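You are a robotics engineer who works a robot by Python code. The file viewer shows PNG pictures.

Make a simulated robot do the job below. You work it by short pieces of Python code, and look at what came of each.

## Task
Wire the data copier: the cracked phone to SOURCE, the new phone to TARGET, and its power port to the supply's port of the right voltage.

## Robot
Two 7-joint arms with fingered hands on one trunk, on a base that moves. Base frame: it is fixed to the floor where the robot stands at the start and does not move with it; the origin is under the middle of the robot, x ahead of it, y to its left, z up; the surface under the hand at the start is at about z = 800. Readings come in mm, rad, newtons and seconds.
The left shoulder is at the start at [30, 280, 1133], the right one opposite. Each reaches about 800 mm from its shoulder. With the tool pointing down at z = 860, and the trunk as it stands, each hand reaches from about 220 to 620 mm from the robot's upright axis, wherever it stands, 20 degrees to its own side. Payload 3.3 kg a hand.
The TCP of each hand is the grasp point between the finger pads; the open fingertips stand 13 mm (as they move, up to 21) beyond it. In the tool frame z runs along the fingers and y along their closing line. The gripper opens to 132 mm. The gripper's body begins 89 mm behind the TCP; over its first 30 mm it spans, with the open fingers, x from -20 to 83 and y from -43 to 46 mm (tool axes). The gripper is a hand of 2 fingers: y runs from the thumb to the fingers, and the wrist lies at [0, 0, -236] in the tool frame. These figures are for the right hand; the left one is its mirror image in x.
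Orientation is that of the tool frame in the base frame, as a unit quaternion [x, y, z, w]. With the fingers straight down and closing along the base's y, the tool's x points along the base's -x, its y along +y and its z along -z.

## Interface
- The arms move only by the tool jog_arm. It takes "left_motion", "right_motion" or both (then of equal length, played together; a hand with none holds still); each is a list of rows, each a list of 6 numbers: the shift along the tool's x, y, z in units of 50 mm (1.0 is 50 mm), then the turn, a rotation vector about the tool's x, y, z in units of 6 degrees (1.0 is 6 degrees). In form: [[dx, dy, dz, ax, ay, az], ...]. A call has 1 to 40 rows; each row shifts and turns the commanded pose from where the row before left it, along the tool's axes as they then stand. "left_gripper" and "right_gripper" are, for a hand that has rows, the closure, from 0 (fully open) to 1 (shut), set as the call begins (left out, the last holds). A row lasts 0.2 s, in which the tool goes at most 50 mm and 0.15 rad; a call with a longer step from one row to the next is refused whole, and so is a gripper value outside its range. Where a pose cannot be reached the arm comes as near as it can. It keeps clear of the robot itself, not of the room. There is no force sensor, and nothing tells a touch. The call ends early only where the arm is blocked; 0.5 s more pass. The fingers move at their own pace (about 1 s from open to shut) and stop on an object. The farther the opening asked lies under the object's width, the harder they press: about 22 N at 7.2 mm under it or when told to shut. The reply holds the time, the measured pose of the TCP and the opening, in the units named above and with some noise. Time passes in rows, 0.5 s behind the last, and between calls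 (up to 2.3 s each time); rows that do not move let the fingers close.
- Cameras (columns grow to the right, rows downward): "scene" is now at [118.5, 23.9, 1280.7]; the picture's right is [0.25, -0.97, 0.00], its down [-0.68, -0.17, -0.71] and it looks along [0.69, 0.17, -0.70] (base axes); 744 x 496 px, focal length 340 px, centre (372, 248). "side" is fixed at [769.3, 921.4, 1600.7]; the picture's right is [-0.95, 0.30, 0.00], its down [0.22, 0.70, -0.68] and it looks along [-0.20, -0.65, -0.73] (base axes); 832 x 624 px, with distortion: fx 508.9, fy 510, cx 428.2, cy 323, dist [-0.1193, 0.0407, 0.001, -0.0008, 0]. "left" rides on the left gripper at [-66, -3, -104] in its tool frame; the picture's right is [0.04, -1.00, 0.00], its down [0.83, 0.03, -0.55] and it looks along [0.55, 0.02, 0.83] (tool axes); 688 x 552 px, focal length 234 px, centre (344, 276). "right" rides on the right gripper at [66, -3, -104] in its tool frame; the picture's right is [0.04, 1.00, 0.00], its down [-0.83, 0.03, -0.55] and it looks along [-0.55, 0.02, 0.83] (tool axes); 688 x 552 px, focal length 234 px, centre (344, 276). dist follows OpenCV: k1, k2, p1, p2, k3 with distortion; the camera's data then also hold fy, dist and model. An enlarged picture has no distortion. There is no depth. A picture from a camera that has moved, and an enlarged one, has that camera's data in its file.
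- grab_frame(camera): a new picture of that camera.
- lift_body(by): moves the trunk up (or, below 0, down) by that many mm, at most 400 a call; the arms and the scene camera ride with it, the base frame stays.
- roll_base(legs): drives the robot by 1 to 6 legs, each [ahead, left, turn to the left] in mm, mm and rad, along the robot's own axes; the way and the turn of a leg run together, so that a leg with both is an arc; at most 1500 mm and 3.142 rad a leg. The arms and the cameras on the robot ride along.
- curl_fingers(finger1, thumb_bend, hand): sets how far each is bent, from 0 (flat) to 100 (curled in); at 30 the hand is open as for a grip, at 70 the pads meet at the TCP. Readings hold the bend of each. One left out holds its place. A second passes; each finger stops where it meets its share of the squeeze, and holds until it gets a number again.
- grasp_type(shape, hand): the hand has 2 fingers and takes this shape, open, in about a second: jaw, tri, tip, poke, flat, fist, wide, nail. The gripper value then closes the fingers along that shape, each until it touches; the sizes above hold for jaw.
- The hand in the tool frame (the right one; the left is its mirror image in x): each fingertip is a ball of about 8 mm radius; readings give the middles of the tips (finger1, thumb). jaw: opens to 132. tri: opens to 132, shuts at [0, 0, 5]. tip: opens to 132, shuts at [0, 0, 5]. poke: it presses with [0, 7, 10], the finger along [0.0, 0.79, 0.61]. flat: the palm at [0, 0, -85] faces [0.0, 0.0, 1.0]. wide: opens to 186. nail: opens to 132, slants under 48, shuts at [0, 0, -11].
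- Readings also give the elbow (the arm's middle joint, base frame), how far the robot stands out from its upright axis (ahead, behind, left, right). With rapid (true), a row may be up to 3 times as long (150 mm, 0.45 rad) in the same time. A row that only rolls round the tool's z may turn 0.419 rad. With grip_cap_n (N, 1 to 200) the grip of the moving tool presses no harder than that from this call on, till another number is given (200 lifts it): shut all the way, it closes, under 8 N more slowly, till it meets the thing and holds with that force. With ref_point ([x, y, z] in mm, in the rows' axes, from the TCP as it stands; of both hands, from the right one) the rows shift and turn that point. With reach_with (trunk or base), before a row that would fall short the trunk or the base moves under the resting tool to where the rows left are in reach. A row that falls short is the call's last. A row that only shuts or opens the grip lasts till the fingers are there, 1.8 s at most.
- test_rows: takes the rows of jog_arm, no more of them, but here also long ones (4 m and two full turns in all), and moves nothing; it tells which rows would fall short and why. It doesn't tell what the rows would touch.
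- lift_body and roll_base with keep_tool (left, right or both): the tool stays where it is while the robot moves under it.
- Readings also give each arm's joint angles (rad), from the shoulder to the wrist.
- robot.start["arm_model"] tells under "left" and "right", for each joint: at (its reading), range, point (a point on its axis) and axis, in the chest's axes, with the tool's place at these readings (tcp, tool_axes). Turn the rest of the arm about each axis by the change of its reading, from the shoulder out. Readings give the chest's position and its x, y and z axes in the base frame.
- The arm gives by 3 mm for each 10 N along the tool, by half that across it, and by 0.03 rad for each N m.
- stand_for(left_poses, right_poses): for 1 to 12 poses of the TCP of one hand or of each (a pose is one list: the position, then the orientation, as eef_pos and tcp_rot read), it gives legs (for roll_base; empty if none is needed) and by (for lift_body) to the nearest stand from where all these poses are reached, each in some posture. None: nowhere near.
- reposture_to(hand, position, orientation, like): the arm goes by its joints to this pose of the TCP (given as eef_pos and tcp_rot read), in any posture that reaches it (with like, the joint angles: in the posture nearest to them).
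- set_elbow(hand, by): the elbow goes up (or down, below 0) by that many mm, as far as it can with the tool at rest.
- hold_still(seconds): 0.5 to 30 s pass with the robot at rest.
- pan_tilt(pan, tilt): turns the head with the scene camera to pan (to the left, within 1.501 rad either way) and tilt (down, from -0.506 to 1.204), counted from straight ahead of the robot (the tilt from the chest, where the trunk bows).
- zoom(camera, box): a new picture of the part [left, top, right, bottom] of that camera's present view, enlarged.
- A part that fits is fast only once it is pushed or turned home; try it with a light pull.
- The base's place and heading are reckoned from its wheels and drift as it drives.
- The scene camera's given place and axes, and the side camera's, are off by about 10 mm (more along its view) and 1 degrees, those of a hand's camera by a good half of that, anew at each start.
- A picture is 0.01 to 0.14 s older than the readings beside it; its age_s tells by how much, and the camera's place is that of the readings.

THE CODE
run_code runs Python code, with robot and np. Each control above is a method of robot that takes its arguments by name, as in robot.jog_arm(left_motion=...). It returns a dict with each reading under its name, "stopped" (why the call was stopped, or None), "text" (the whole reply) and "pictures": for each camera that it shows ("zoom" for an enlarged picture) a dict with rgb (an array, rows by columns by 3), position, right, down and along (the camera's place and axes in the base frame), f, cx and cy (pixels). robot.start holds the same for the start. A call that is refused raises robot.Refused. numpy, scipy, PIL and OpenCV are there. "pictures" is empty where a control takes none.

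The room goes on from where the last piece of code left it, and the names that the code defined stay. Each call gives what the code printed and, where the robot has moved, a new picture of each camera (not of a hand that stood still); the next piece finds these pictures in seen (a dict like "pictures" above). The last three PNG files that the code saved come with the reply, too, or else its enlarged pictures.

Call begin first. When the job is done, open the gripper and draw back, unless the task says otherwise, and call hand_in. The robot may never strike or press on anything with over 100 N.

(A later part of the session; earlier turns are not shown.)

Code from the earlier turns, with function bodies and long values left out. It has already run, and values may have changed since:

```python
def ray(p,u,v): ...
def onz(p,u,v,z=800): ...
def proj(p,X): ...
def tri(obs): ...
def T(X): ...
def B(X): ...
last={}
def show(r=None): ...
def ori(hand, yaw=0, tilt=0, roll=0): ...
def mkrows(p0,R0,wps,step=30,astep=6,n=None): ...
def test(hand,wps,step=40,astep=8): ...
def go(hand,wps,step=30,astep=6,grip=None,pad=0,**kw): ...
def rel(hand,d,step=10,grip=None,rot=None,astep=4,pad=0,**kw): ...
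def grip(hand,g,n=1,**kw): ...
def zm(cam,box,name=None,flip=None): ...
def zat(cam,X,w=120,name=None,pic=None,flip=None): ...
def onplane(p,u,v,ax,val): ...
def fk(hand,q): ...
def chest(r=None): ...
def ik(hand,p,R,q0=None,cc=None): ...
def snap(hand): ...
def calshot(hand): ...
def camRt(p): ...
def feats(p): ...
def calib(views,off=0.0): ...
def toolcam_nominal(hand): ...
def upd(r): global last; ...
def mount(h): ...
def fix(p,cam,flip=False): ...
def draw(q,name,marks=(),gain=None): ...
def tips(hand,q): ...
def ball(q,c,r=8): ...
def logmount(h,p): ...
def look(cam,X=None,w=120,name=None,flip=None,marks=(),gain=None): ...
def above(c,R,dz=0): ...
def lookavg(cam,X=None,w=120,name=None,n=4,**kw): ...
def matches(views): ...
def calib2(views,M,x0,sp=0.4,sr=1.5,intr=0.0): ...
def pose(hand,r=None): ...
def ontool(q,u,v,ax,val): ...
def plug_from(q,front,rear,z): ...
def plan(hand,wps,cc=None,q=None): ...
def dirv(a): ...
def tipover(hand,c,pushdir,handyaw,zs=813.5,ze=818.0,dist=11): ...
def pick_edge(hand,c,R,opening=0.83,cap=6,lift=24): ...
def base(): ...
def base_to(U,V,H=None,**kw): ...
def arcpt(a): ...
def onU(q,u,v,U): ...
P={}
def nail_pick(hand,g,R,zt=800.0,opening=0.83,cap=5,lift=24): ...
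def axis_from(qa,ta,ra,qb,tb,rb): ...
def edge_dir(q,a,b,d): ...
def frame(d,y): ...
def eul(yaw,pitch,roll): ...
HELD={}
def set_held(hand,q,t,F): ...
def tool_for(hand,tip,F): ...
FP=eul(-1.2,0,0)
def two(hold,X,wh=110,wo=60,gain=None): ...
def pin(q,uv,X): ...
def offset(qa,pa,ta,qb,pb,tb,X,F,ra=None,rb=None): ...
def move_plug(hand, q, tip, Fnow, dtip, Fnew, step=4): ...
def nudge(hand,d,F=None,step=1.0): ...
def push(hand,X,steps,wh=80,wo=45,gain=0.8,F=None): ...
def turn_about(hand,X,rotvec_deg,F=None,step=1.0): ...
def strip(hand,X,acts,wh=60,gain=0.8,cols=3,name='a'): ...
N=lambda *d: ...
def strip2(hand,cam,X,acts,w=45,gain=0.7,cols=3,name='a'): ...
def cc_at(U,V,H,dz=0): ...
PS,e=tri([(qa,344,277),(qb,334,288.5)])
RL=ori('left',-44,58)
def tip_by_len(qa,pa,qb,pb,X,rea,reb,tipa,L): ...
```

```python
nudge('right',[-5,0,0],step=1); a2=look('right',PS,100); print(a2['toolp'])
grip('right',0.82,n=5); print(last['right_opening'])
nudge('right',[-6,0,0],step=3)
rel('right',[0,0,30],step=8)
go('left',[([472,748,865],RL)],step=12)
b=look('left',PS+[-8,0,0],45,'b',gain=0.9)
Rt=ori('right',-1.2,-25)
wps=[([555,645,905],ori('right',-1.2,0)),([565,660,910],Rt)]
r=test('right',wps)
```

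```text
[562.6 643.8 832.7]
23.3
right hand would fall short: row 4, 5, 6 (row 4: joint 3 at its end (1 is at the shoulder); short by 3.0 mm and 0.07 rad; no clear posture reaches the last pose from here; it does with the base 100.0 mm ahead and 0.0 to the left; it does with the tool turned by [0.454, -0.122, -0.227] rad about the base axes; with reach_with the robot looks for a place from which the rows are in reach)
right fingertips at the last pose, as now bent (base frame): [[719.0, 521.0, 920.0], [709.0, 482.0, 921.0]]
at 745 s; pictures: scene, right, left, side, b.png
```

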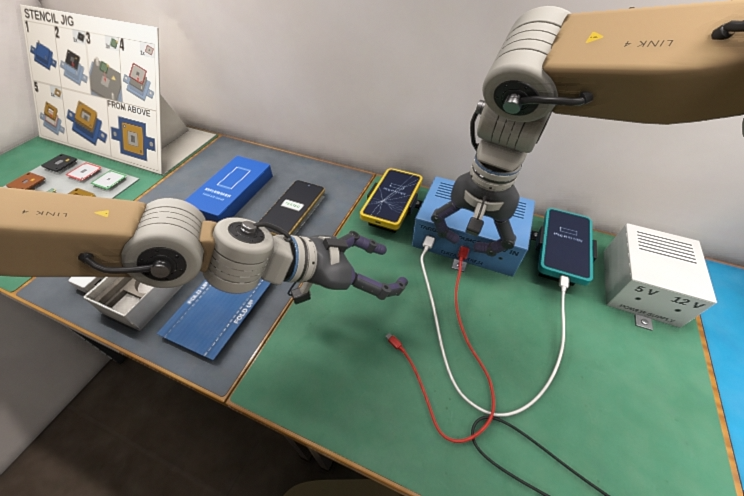

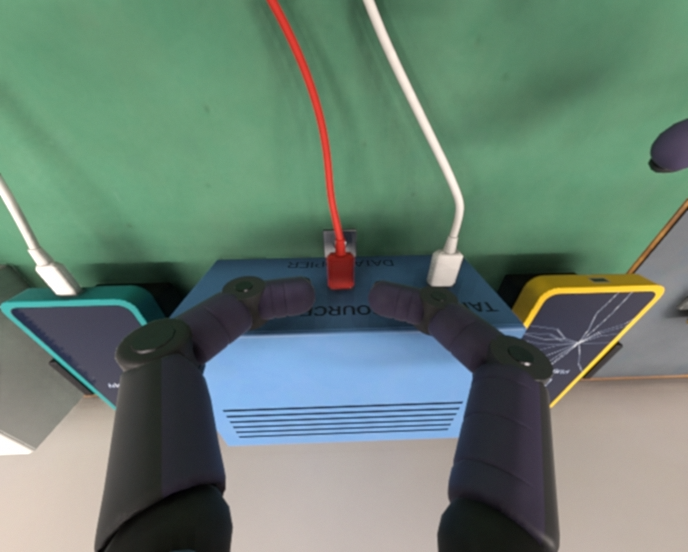

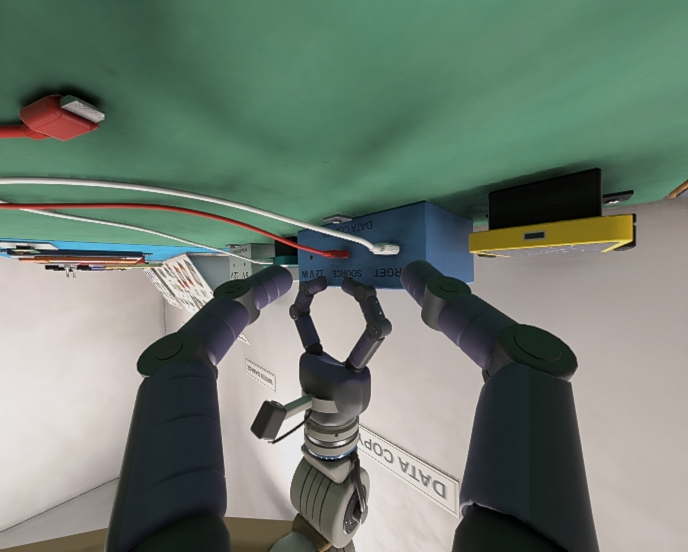

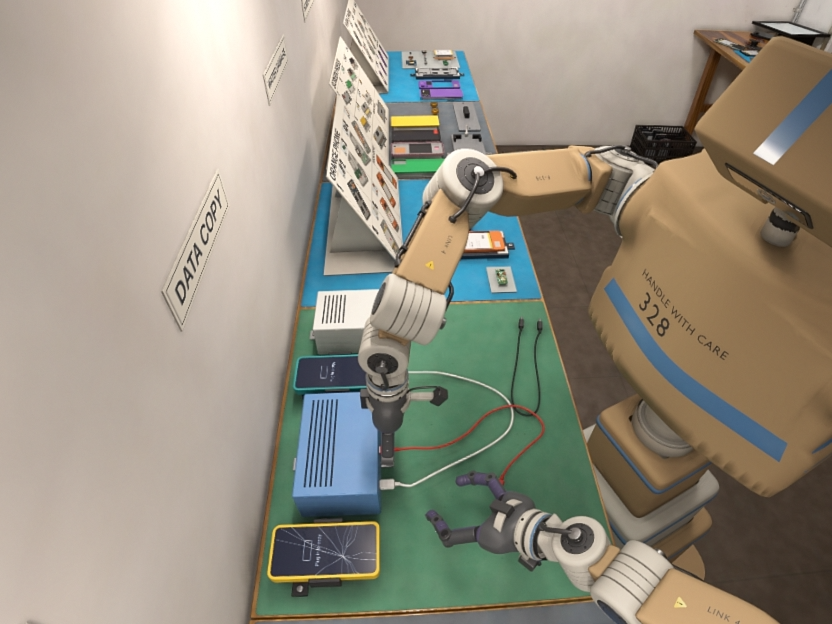

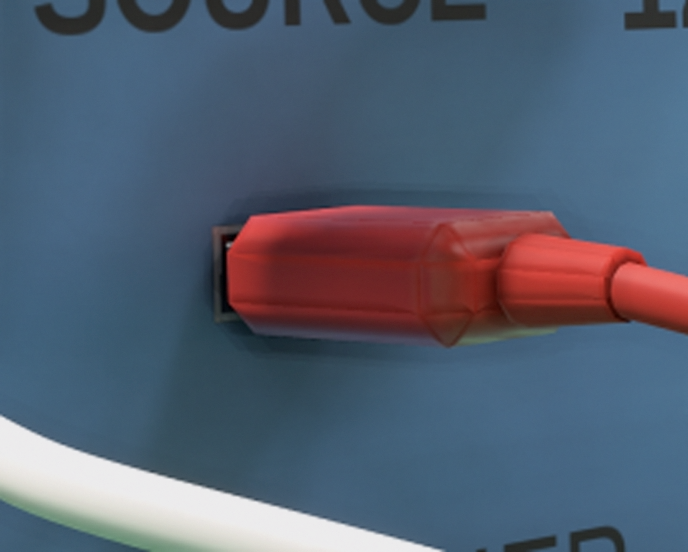

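```python
go('right',[([520,630,930],ori('right',0)),([450,520,960],ori('right',20))],step=35)
go('left',[([440,790,930],RL),([330,900,960],ori('left',20,0))],step=35,astep=7)
base_to(28,552,None); print(last['stopped'])
base_to(28,552,-3); print(last['stopped'])
upd(robot.grasp_type(shape='nail',hand='left'))
wps=[([390,740,930],ori('left',57)),([382,703,850],ori('left',57))]
r=test('left',wps)
if 'every row' in r['text']:
    go('left',wps,step=30,grip=0.83,pad=1)
q=look('left',[382,703,805],150,'a')
show()
```

```text
base [ 25.8 547.2  22.1]
None
base [ 36.7 555.   -3.4]
None
every row is in reach
left fingertips at the last pose, as now bent (base frame): [[592.0, 534.0, 846.0], [493.0, 641.0, 846.0]]
left T [382.7 702.6 848.4] x [0.545, 0.838, 0.002] z [0.002, 0.001, -1.0] open 20.8 q [1.866, 0.335, -1.986, 1.99, -1.175, 0.091, 2.677] elb [ 356.9  888.9 1233.4]
right T [371.7 302.1 958.4] x [-0.996, 0.087, -0.001] z [0.002, 0.004, -1.0] open 23.3 q [2.224, 0.55, -2.025, 2.054, -1.229, 0.407, 1.484] elb [ 256.1  130.  1311.8]
t 758.8 base [ 36.8 555. ] -3.27 chest [  42.8  555.8 1169.2] travel [-449.0, 312.0]
at 759 s; pictures: scene, right, left, side, a.png
```

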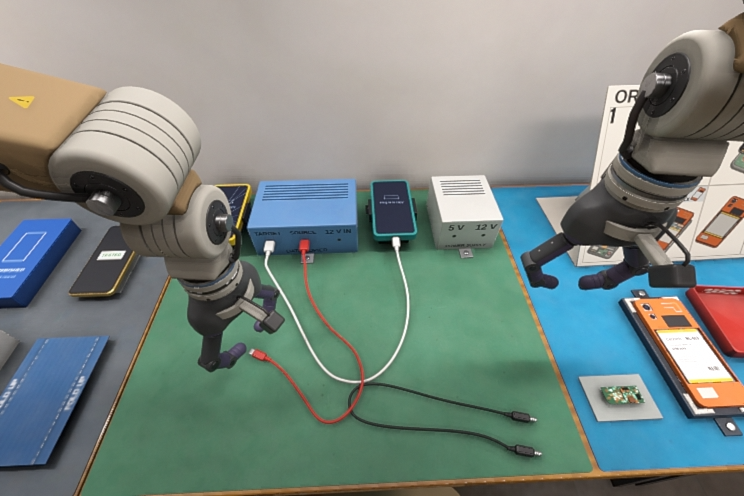

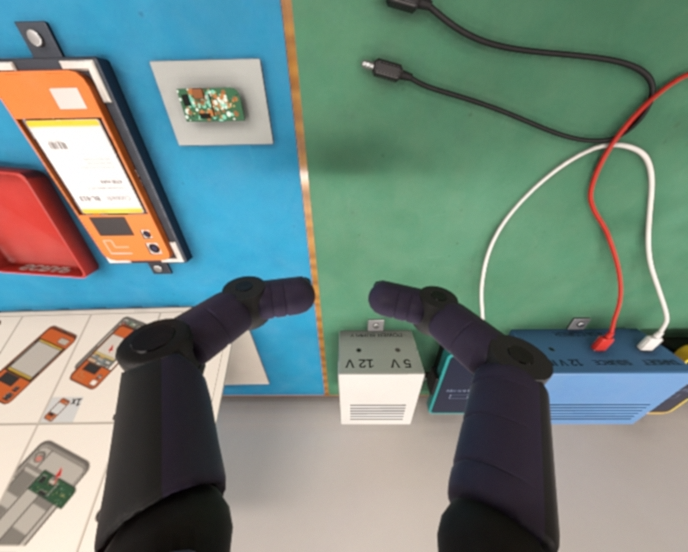

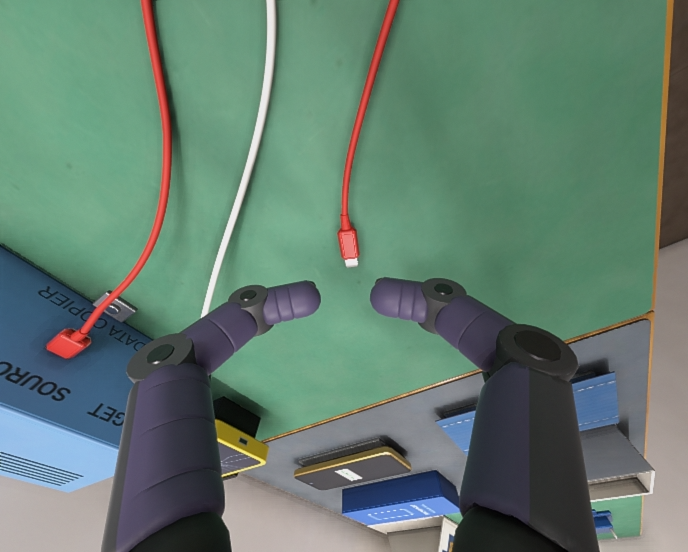

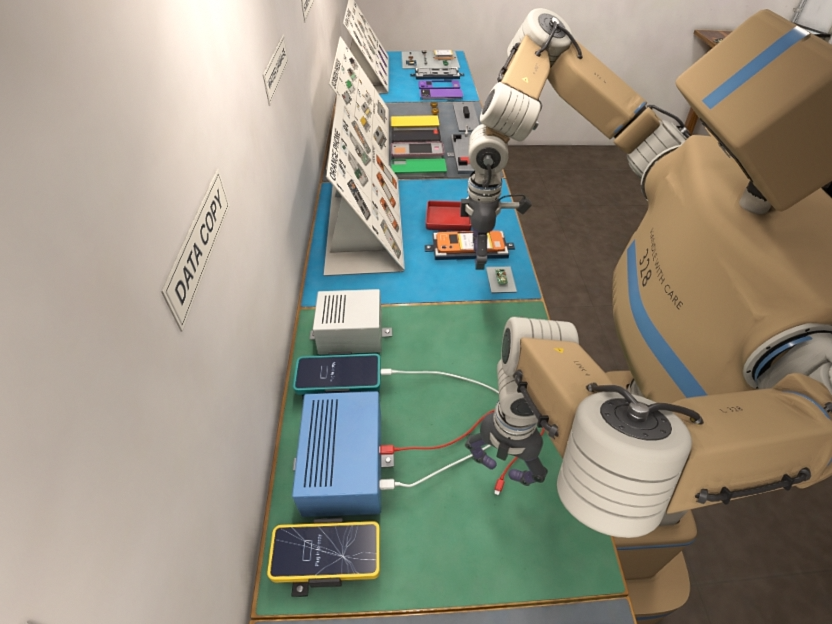

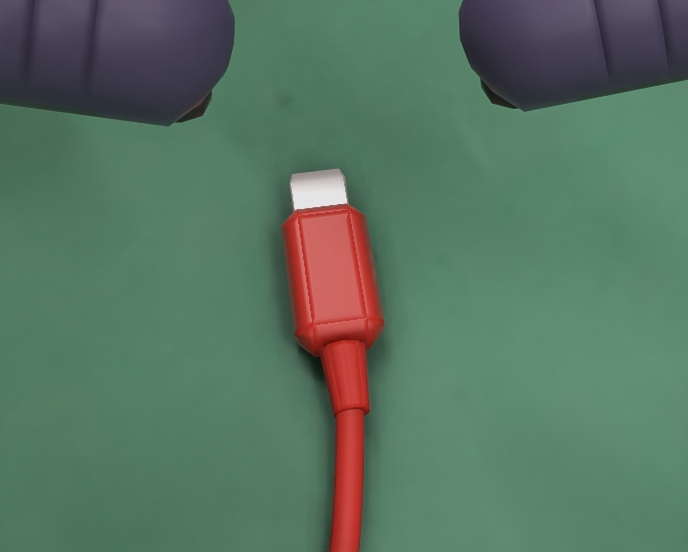

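```python
c,yw=plug_from(q,(323,213),(337.5,322),806.5)
c2,y2=plug_from(q,(324.5,222),(339.5,330),804.5)
yw=(yw+y2)/2
fr=onz(q,322,207,z=805.3); print(fr)
g=(c+c2)/2; g=g+dirv(yw)*((fr-g)@dirv(yw)-12.5); print(g,yw)
go('left',[([g[0],g[1],825],ori('left',yw))],step=15)
q=nail_pick('left',g,ori('left',yw),zt=796.0,opening=0.83)
```

```text
front [384.9 712.4 806.5] rear [376.9 697.3 806.5] len 17.1 yaw 62.0
front [384.8 711.9 804.5] rear [376.9 696.9 804.5] len 17.0 yaw 62.3
[385.7 713.8 805.3]
[379.9 702.8 805.5] 62.119185276232834
down [381.2 703.  796.9] [[0.7, 18.7, -11.1], [0.1, -20.1, -11.2]]
shut [381.3 702.9 796.9] 9.1 [[0.1, 10.9, -11.1], [0.3, -14.2, -11.4]]
9.1 [[0.1, 10.9, -11.1], [0.3, -14.2, -11.4]]
at 765 s; pictures: scene, left, side, a.png, b.png, c.png
```

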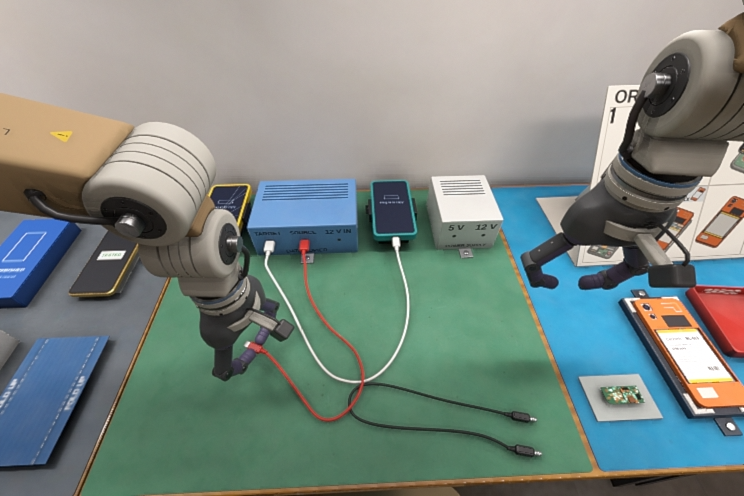

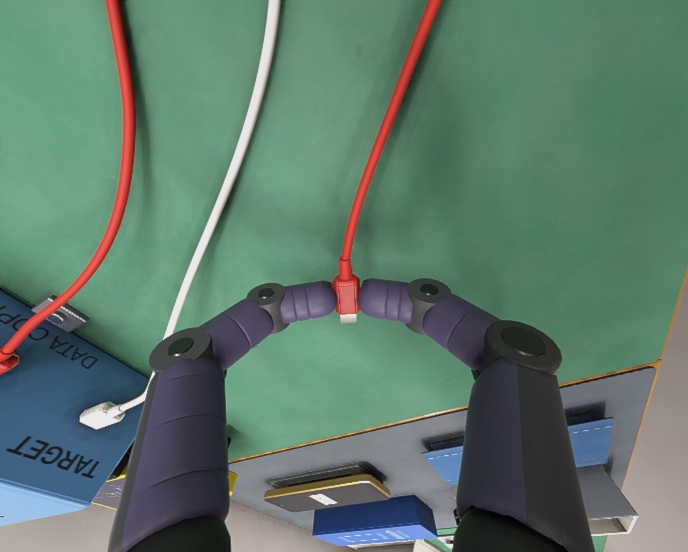

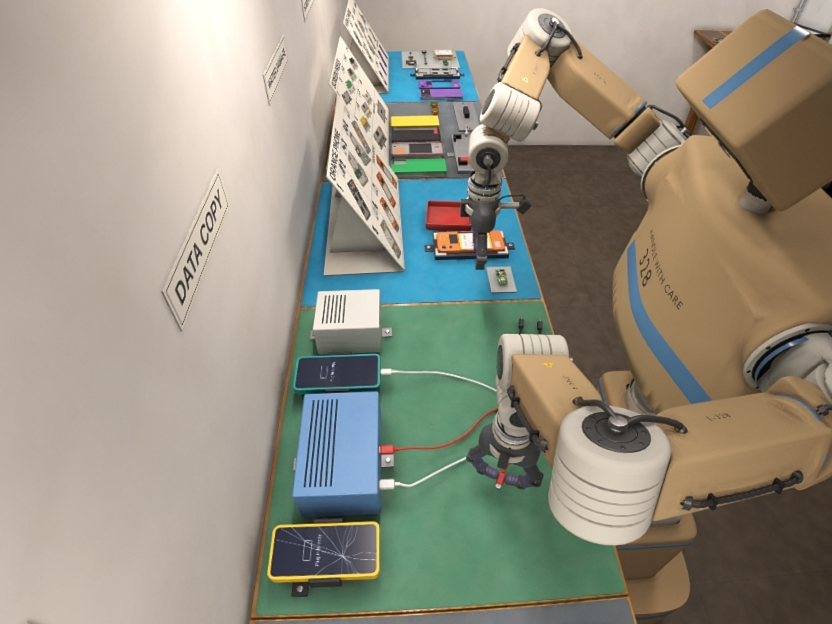

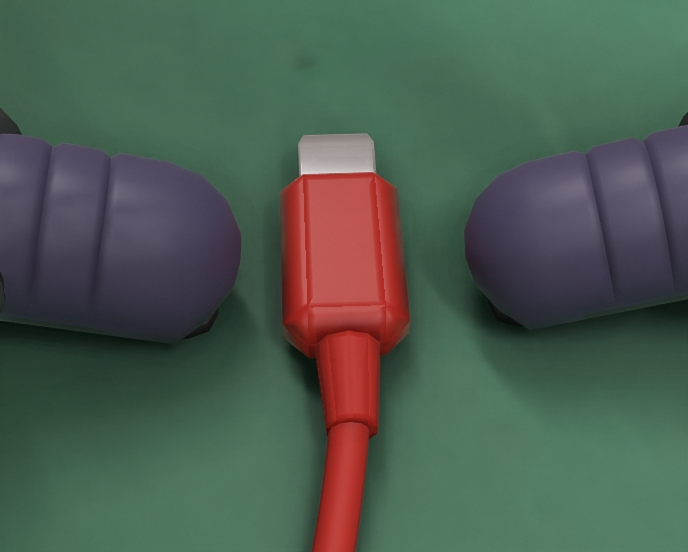

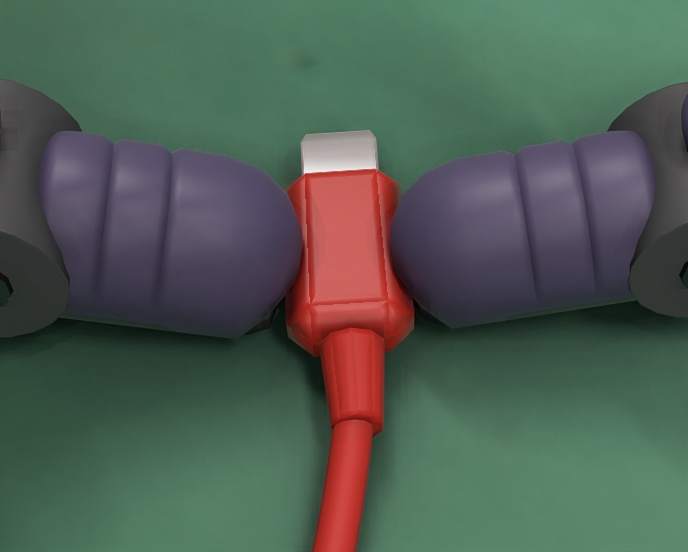

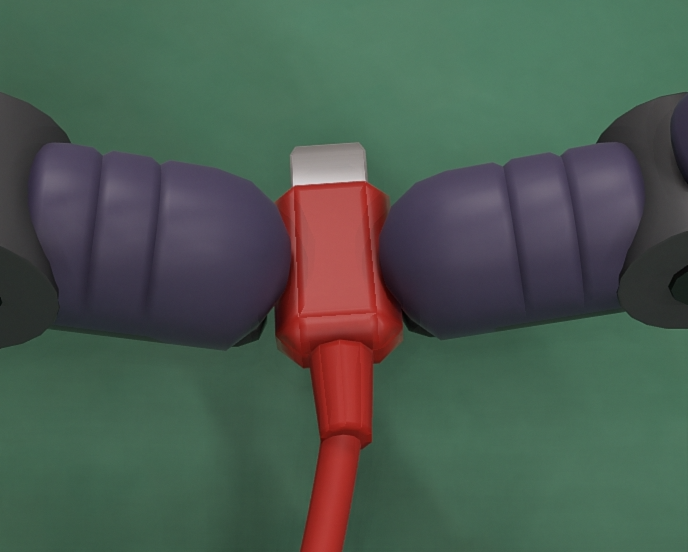

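```python
grip('left',1.0,n=3,grip_cap_n=11)
HELD['left']=(np.array([19.5,0,-7.5]),None)
Rl=ori('left',-3,2.5)
wps=[([410,750,835],ori('left',40)),([460,795,838],ori('left',12)),([520,808,834],Rl)]
r=test('left',wps+[([570,808,833],Rl)])
if 'every row' in r['text']: go('left',wps,step=12,astep=4)
upd(robot.grasp_type(shape='jaw',hand='right'))
Rr=ori('right',55,58)
wps=[([430,480,940],ori('right',35,35)),([480,660,890],Rr),([483,672,858],Rr)]
r=test('right',wps)
if 'every row' in r['text']:
    go('right',wps,step=30,grip=0.72)
qa=look('left',P['Y'],130,'a'); qb=look('right',P['Y']+[-25,0,0],80,'b')
show()
```

```text
every row is in reach
left fingertips at the last pose, as now bent (base frame): [[746.0, 634.0, 844.0], [753.0, 657.0, 845.0]]
every row is in reach
right fingertips at the last pose, as now bent (base frame): [[589.0, 590.0, 855.0], [684.0, 481.0, 855.0]]
left T [519.5 810.1 834.1] x [0.997, -0.052, 0.049] z [0.049, -0.007, -0.999] open 4.0 q [1.88, 0.45, -2.21, 1.438, -1.054, 0.267, 0.998] elb [ 347.3  928.  1218.2]
right T [481.7 671.7 857.9] x [-0.304, -0.44, -0.845] z [0.484, 0.693, -0.535] open 38.5 q [1.517, 0.023, -2.065, 1.585, -0.096, -0.51, 0.215] elb [ 331.3  279.4 1126. ]
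t 775.3 base [ 36.8 555. ] -3.27 chest [  44.1  557.4 1162.6] travel [-444.0, 317.0]
at 775 s; pictures: scene, right, left, side, a.png, b.png
```

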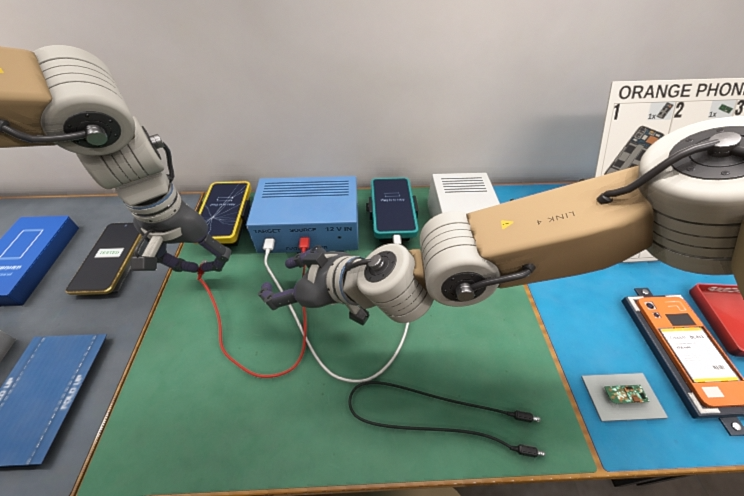

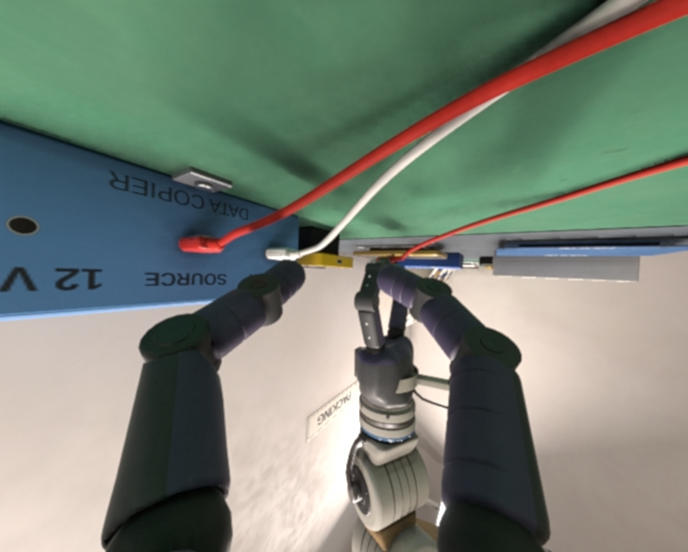

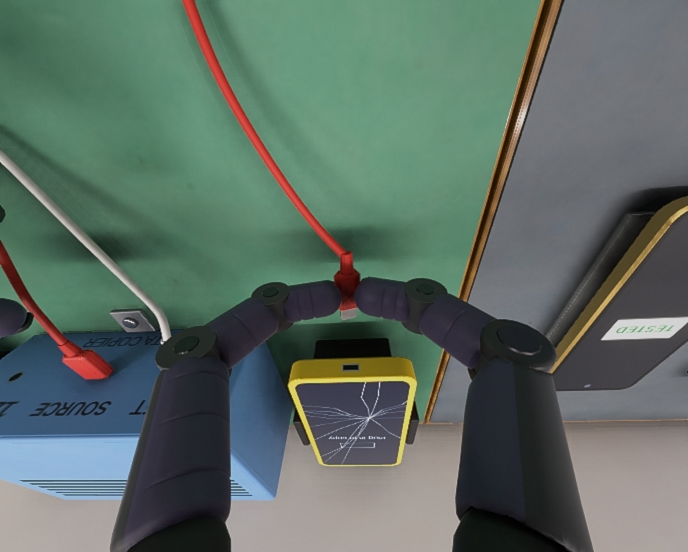

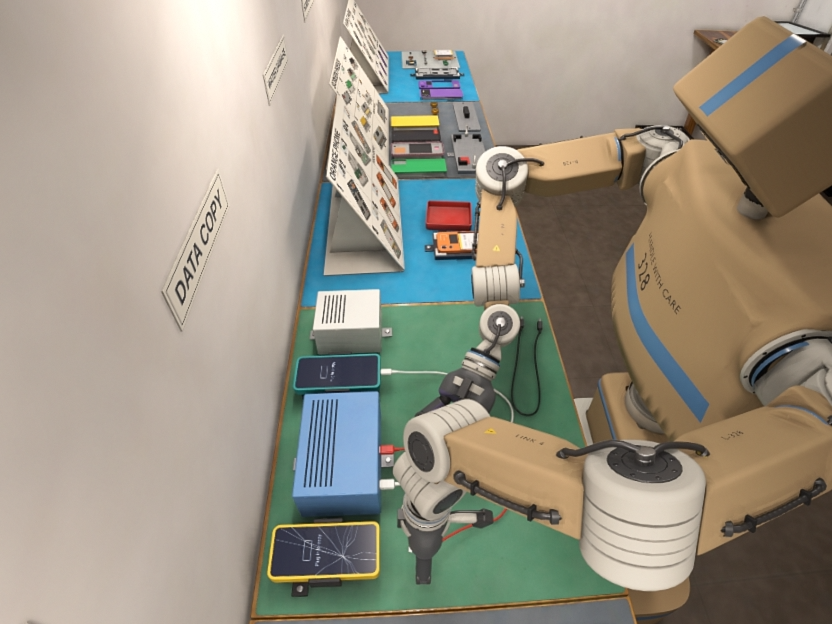

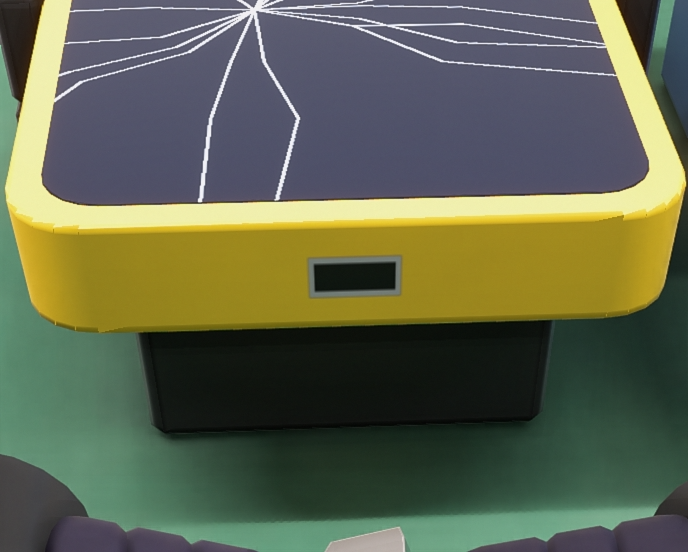

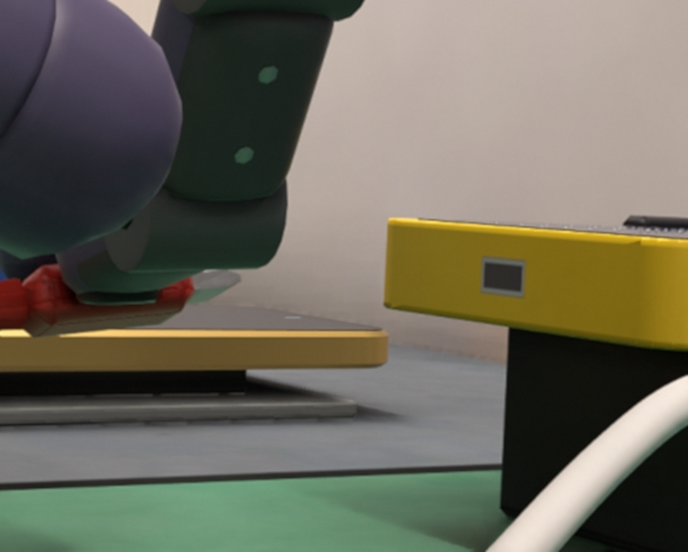

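```python
qa=look('left',pose('left')[0]+[0,0,6],150,'a')
go('left',[([500,805,812],ori('left',-3)),([498,805,801],ori('left',-3))],step=6)
grip('left',0.83,n=5)
rel('left',[0,0,32],step=10)
q=look('left',[498,805,805],150,'b')
```

```text
at 781 s; pictures: scene, left, side, a.png, b.png
```

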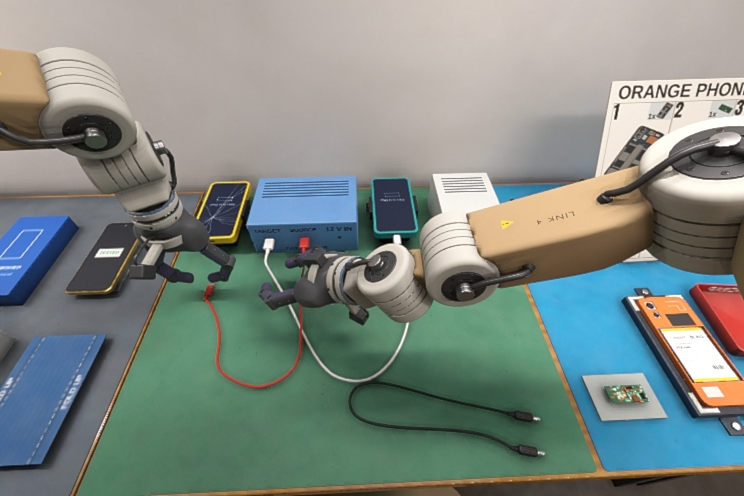

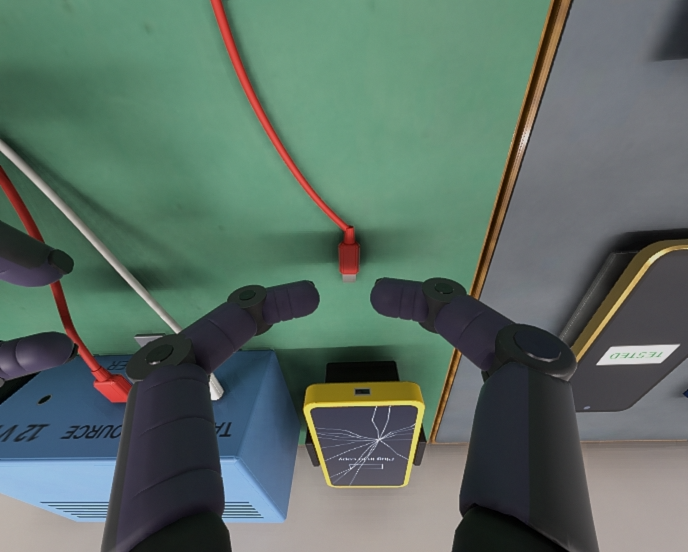

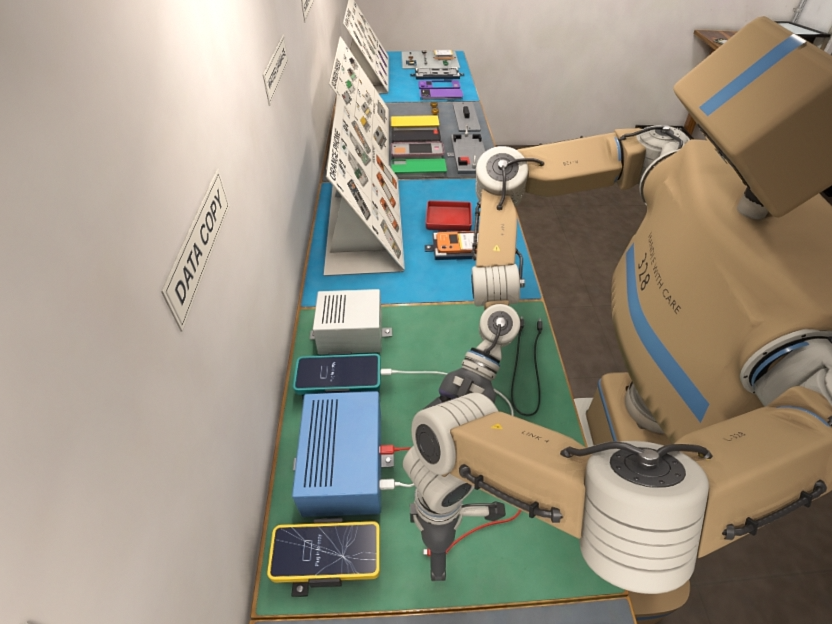

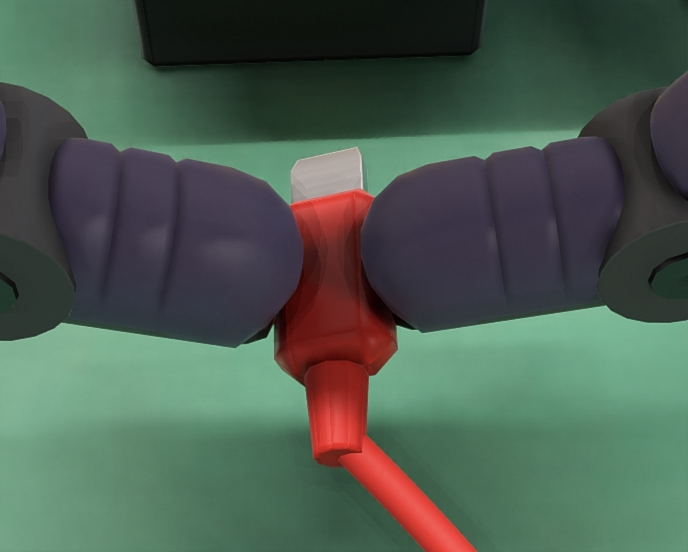

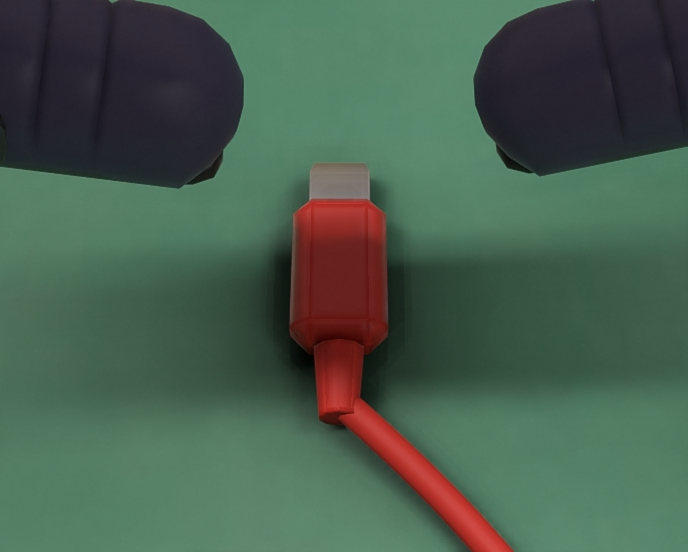

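```python
c,yw=plug_from(q,(339.5,205),(338.5,320),806.5)
fr=onz(q,339.5,200,z=805.3); g=c+dirv(yw)*((fr-c)@dirv(yw)-11.5); print(g,yw)
def mpose(hand,n=5): return np.mean([look(hand)['toolp'] for _ in range(n)],0)
R=ori('left',yw)
go('left',[([g[0],g[1],808],R)],step=10)
p=mpose('left'); print(p)
rel('left',[g[0]-p[0],g[1]-p[1],795.0-p[2]],step=3)
print(mpose('left'),last['left_fingertips'])
grip('left',1.0,n=7,grip_cap_n=6)
print(mpose('left'),last['left_opening'],last['left_fingertips'])
grip('left',1.0,n=4,grip_cap_n=12)
print(mpose('left'),last['left_opening'],last['left_fingertips'])
qa=look('left',[g[0],g[1],804],150,'a')
rel('left',[0,0,36],step=6)
print(mpose('left'),last['left_opening'],last['left_fingertips'])
go('right',[([483,672,850],ori('right',60,58))],step=10,grip=0.66)
qb=look('left',pose('left')[0]+[0,0,8],150,'b')
qc=look('right',pose('left')[0]+[0,0,8],80,'c',gain=0.8)
```

```text
front [508.  804.7 806.5] rear [491.  806.3 806.5] len 17.1 yaw -5.4
[498.1 805.7 806.5] -5.3548915979671845
[499.7 805.3 809.3]
[496.6 805.8 795.5] [[-0.2, 19.0, -10.8], [-0.4, -20.0, -12.5]]
[498.2 806.6 796.5] 10.0 [[-0.3, 9.1, -12.3], [0.2, -16.4, -13.5]]
[498.2 806.7 796.6] 8.3 [[-0.3, 9.1, -12.3], [0.2, -15.1, -12.9]]
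[498.  806.7 831.3] 7.9 [[1.0, 9.1, -11.0], [0.3, -14.8, -11.2]]
at 788 s; pictures: scene, right, left, side, a.png, b.png, c.png
```

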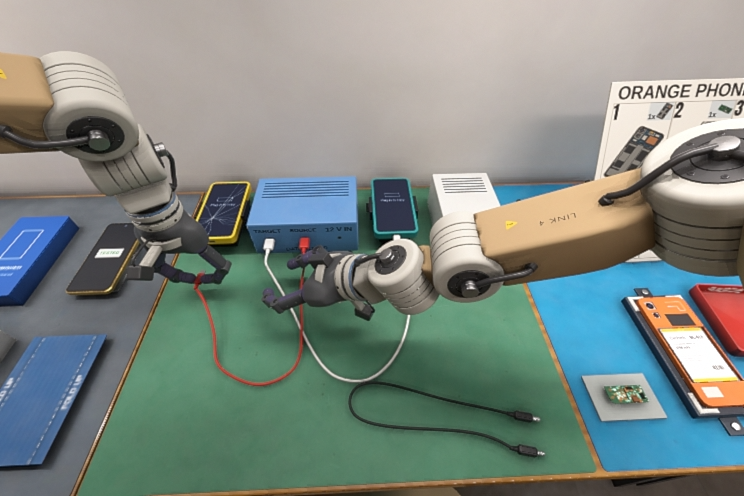

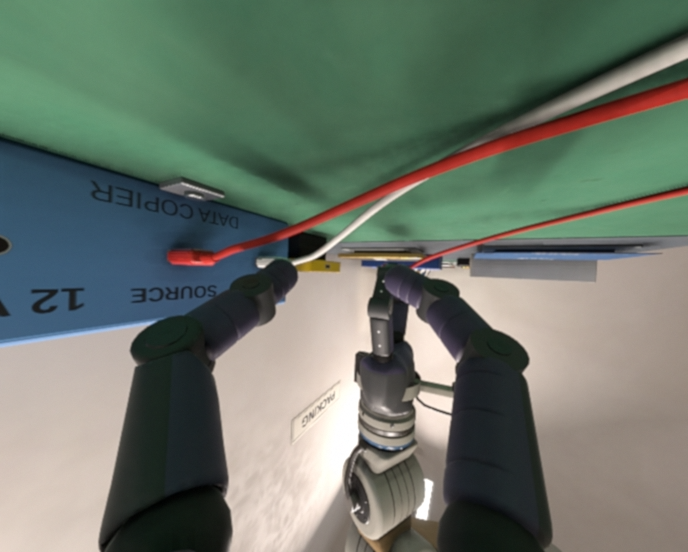

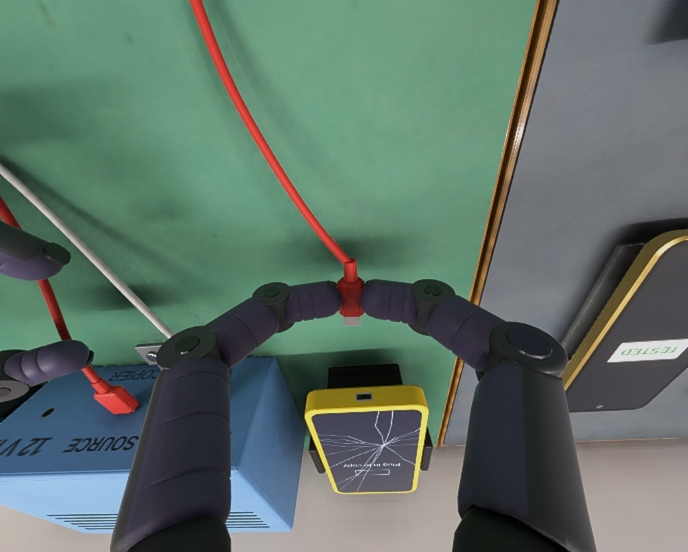

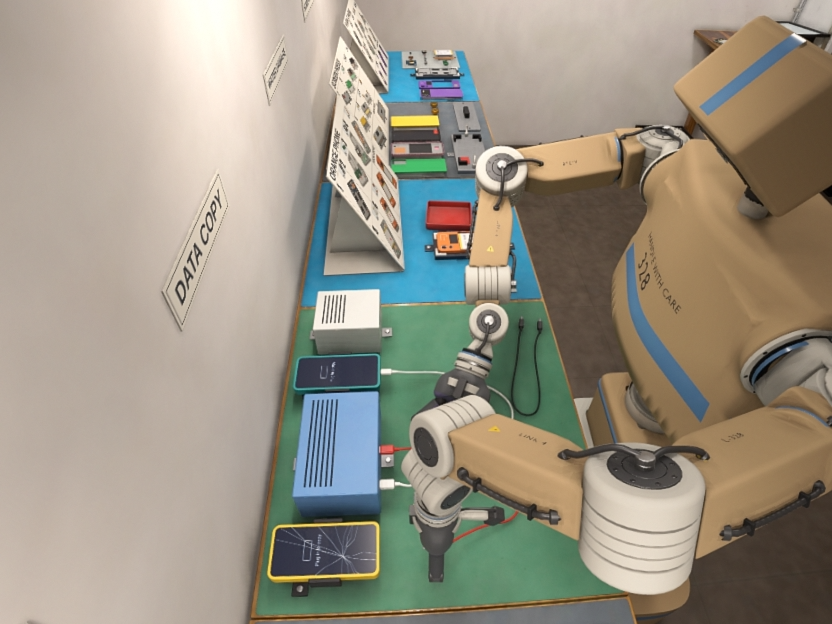

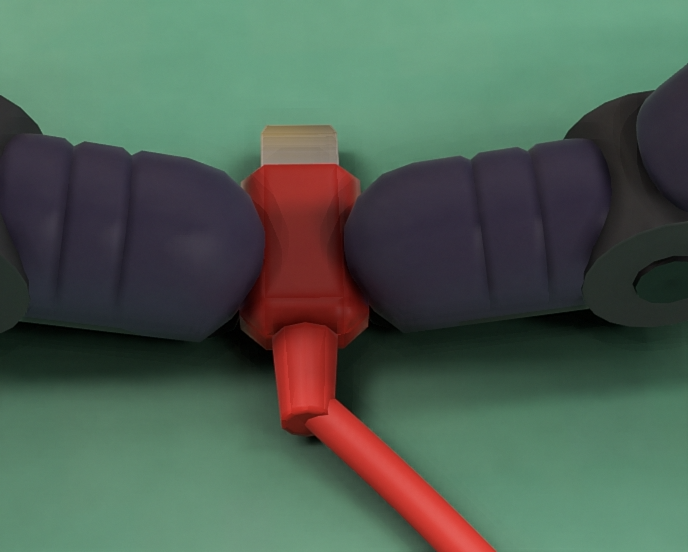

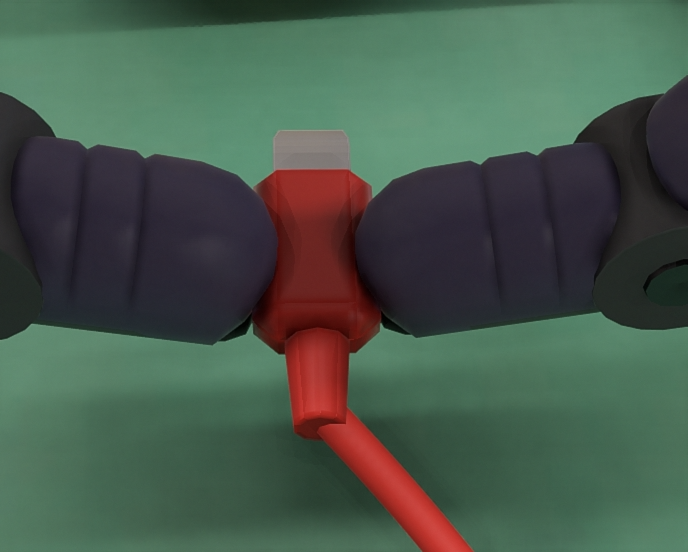

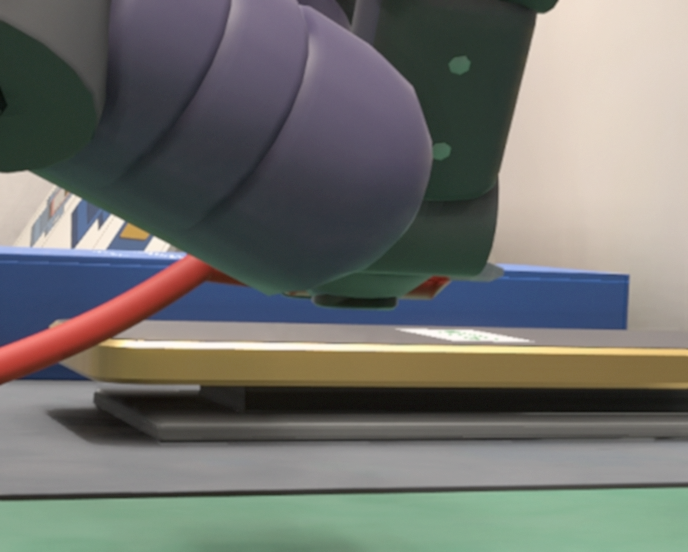

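```python
HELD['left']=(np.array([19.5,2.0,-8.0]),None)
go('left',[([545,806,833],ori('left',-3,1.5))],step=8,astep=2)
go('right',[([483,672,846],ori('right',55,58))],step=10)
qa,qb=two('left',P['Y']+[-22,0,0],150,62)
show()
```

```text
tip by readings [563.28, 802.81, 842.03]
left T [542.9 805.7 832. ] x [0.998, -0.054, 0.03] z [0.03, 0.001, -1.0] open 7.9 q [1.827, 0.358, -2.199, 1.211, -1.098, 0.354, 0.888] elb [ 357.   899.1 1207.6]
right T [483.3 671.3 844.4] x [-0.302, -0.432, -0.85] z [0.495, 0.691, -0.527] open 46.0 q [1.484, 0.01, -2.098, 1.553, -0.044, -0.513, 0.187] elb [ 332.1  278.2 1115.5]
t 790.9 base [ 36.8 555. ] -3.27 chest [  44.   557.2 1162.8] travel [-444.0, 317.0]
at 791 s; pictures: scene, right, left, side, a.png, b.png
```

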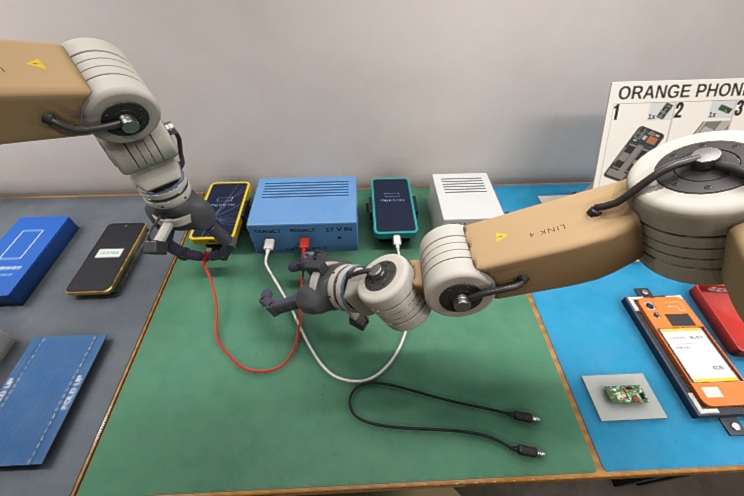

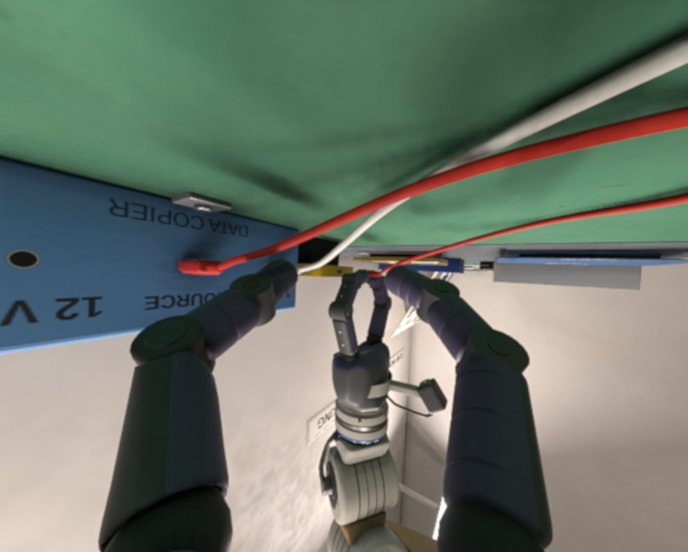

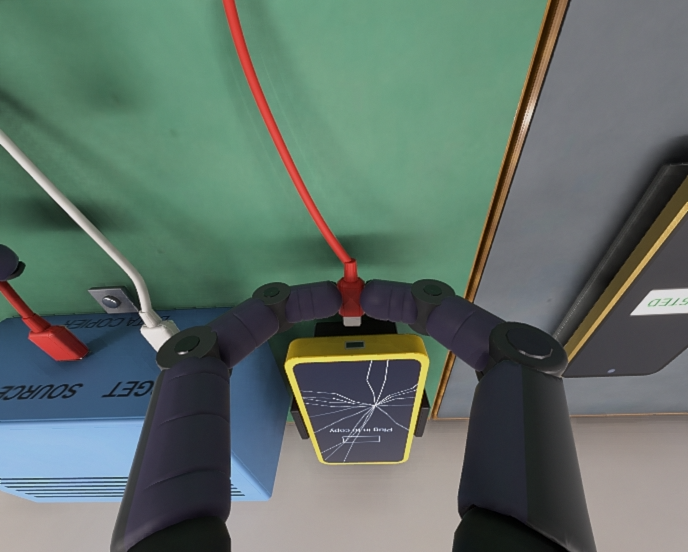

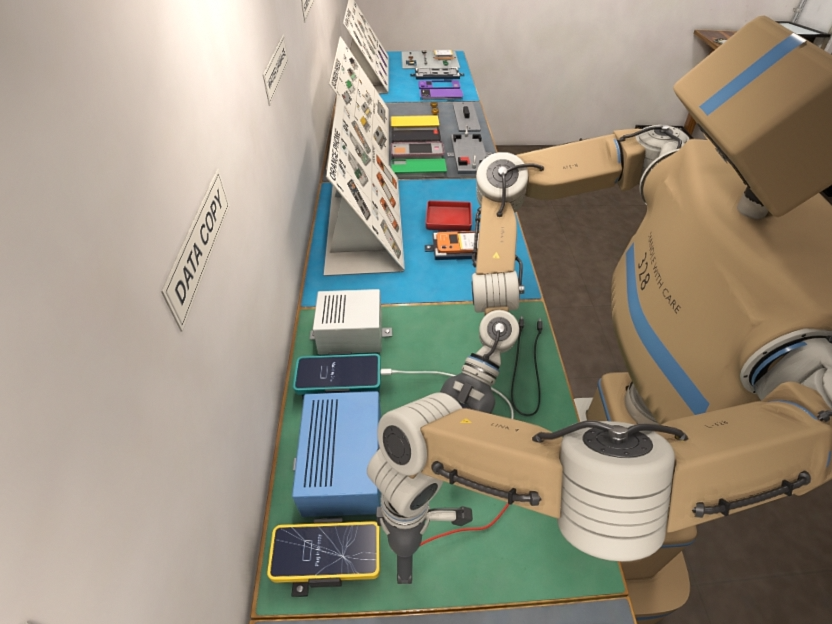

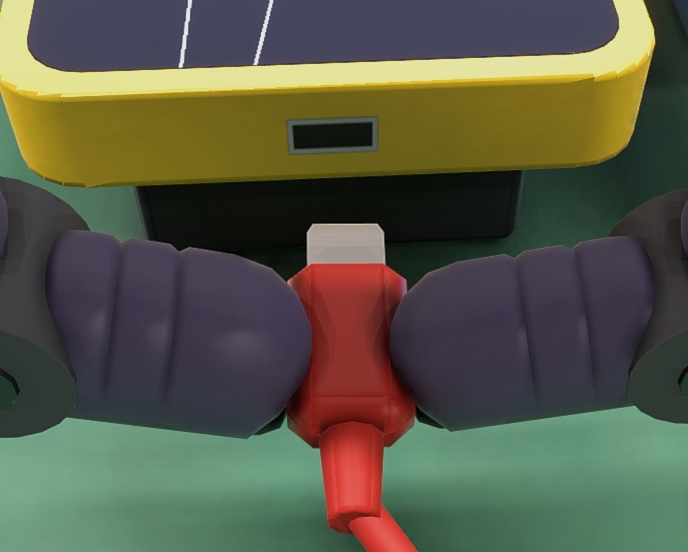

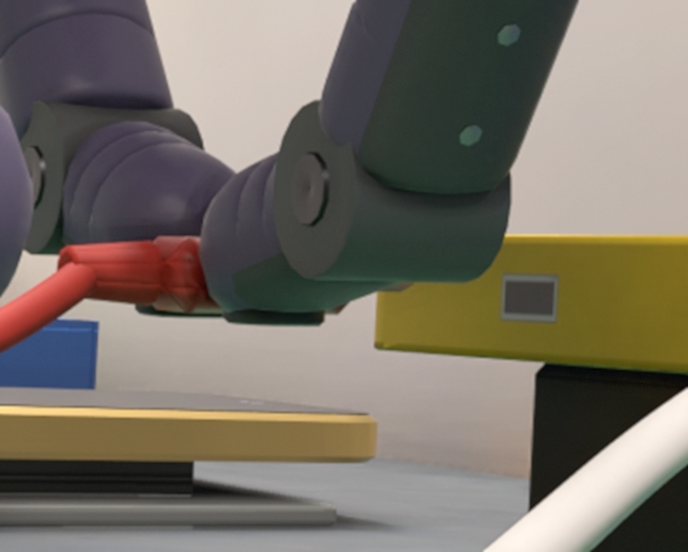

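```python
PY,e=tri([(qa,333,135),(qb,529,298)]); print(PY,e)
e1=onz(qa,105,98,z=847.5); e2=onz(qa,570,80.5,z=847.5); d=e1-e2; print('face normal yaw',np.degrees(np.arctan2(d[1],d[0]))-90, e1,e2)
tip,dd,a,b=tip_by_len(qa,(333,135),qb,(529,298),PY,(351,521),(68,268),(345,224),37.0)
y=edge_dir(a,(310,264),(386,264),dd); print('roll',np.degrees(np.arcsin(y[2])))
y=edge_dir(a,(288,119),(378,116),FP[:,0]); print('port roll',np.degrees(np.arcsin(y[2])))
t2,e=tri([(a,380,226),(b,412,277)]); print(FP.T@(t2-PY),e)
```

```text
[582.5 807.9 839.7] [0.5 0.5]
face normal yaw -1.4649601883718333 [582.3 834.  847.5] [580.9 779.5 847.5]
rear [-55.38, 1.1, 0.28] res [0.5 0.5] tip [-18.48, -0.43, 2.46] yaw -3.6 pitch 3.4
roll 1.6779435772233917
port roll 0.595645930749417
[-18.   -4.4   1.5] [0. 0.]
at 791 s; pictures: none, as the robot has not moved
```

```python
turn_about('left',tip,[0,0.5,2.0])
nudge('left',[15,0.4,-1.7],step=3)
grip('left',1.0,n=4,grip_cap_n=17)
qa,qb=two('left',PY+[-6,0,0],90,42,gain=0.8); print(last['left_opening'])
```

```text
tip by readings [579.1, 801.89, 838.88]
6.9
at 794 s; pictures: scene, left, side, a.png, b.png
```

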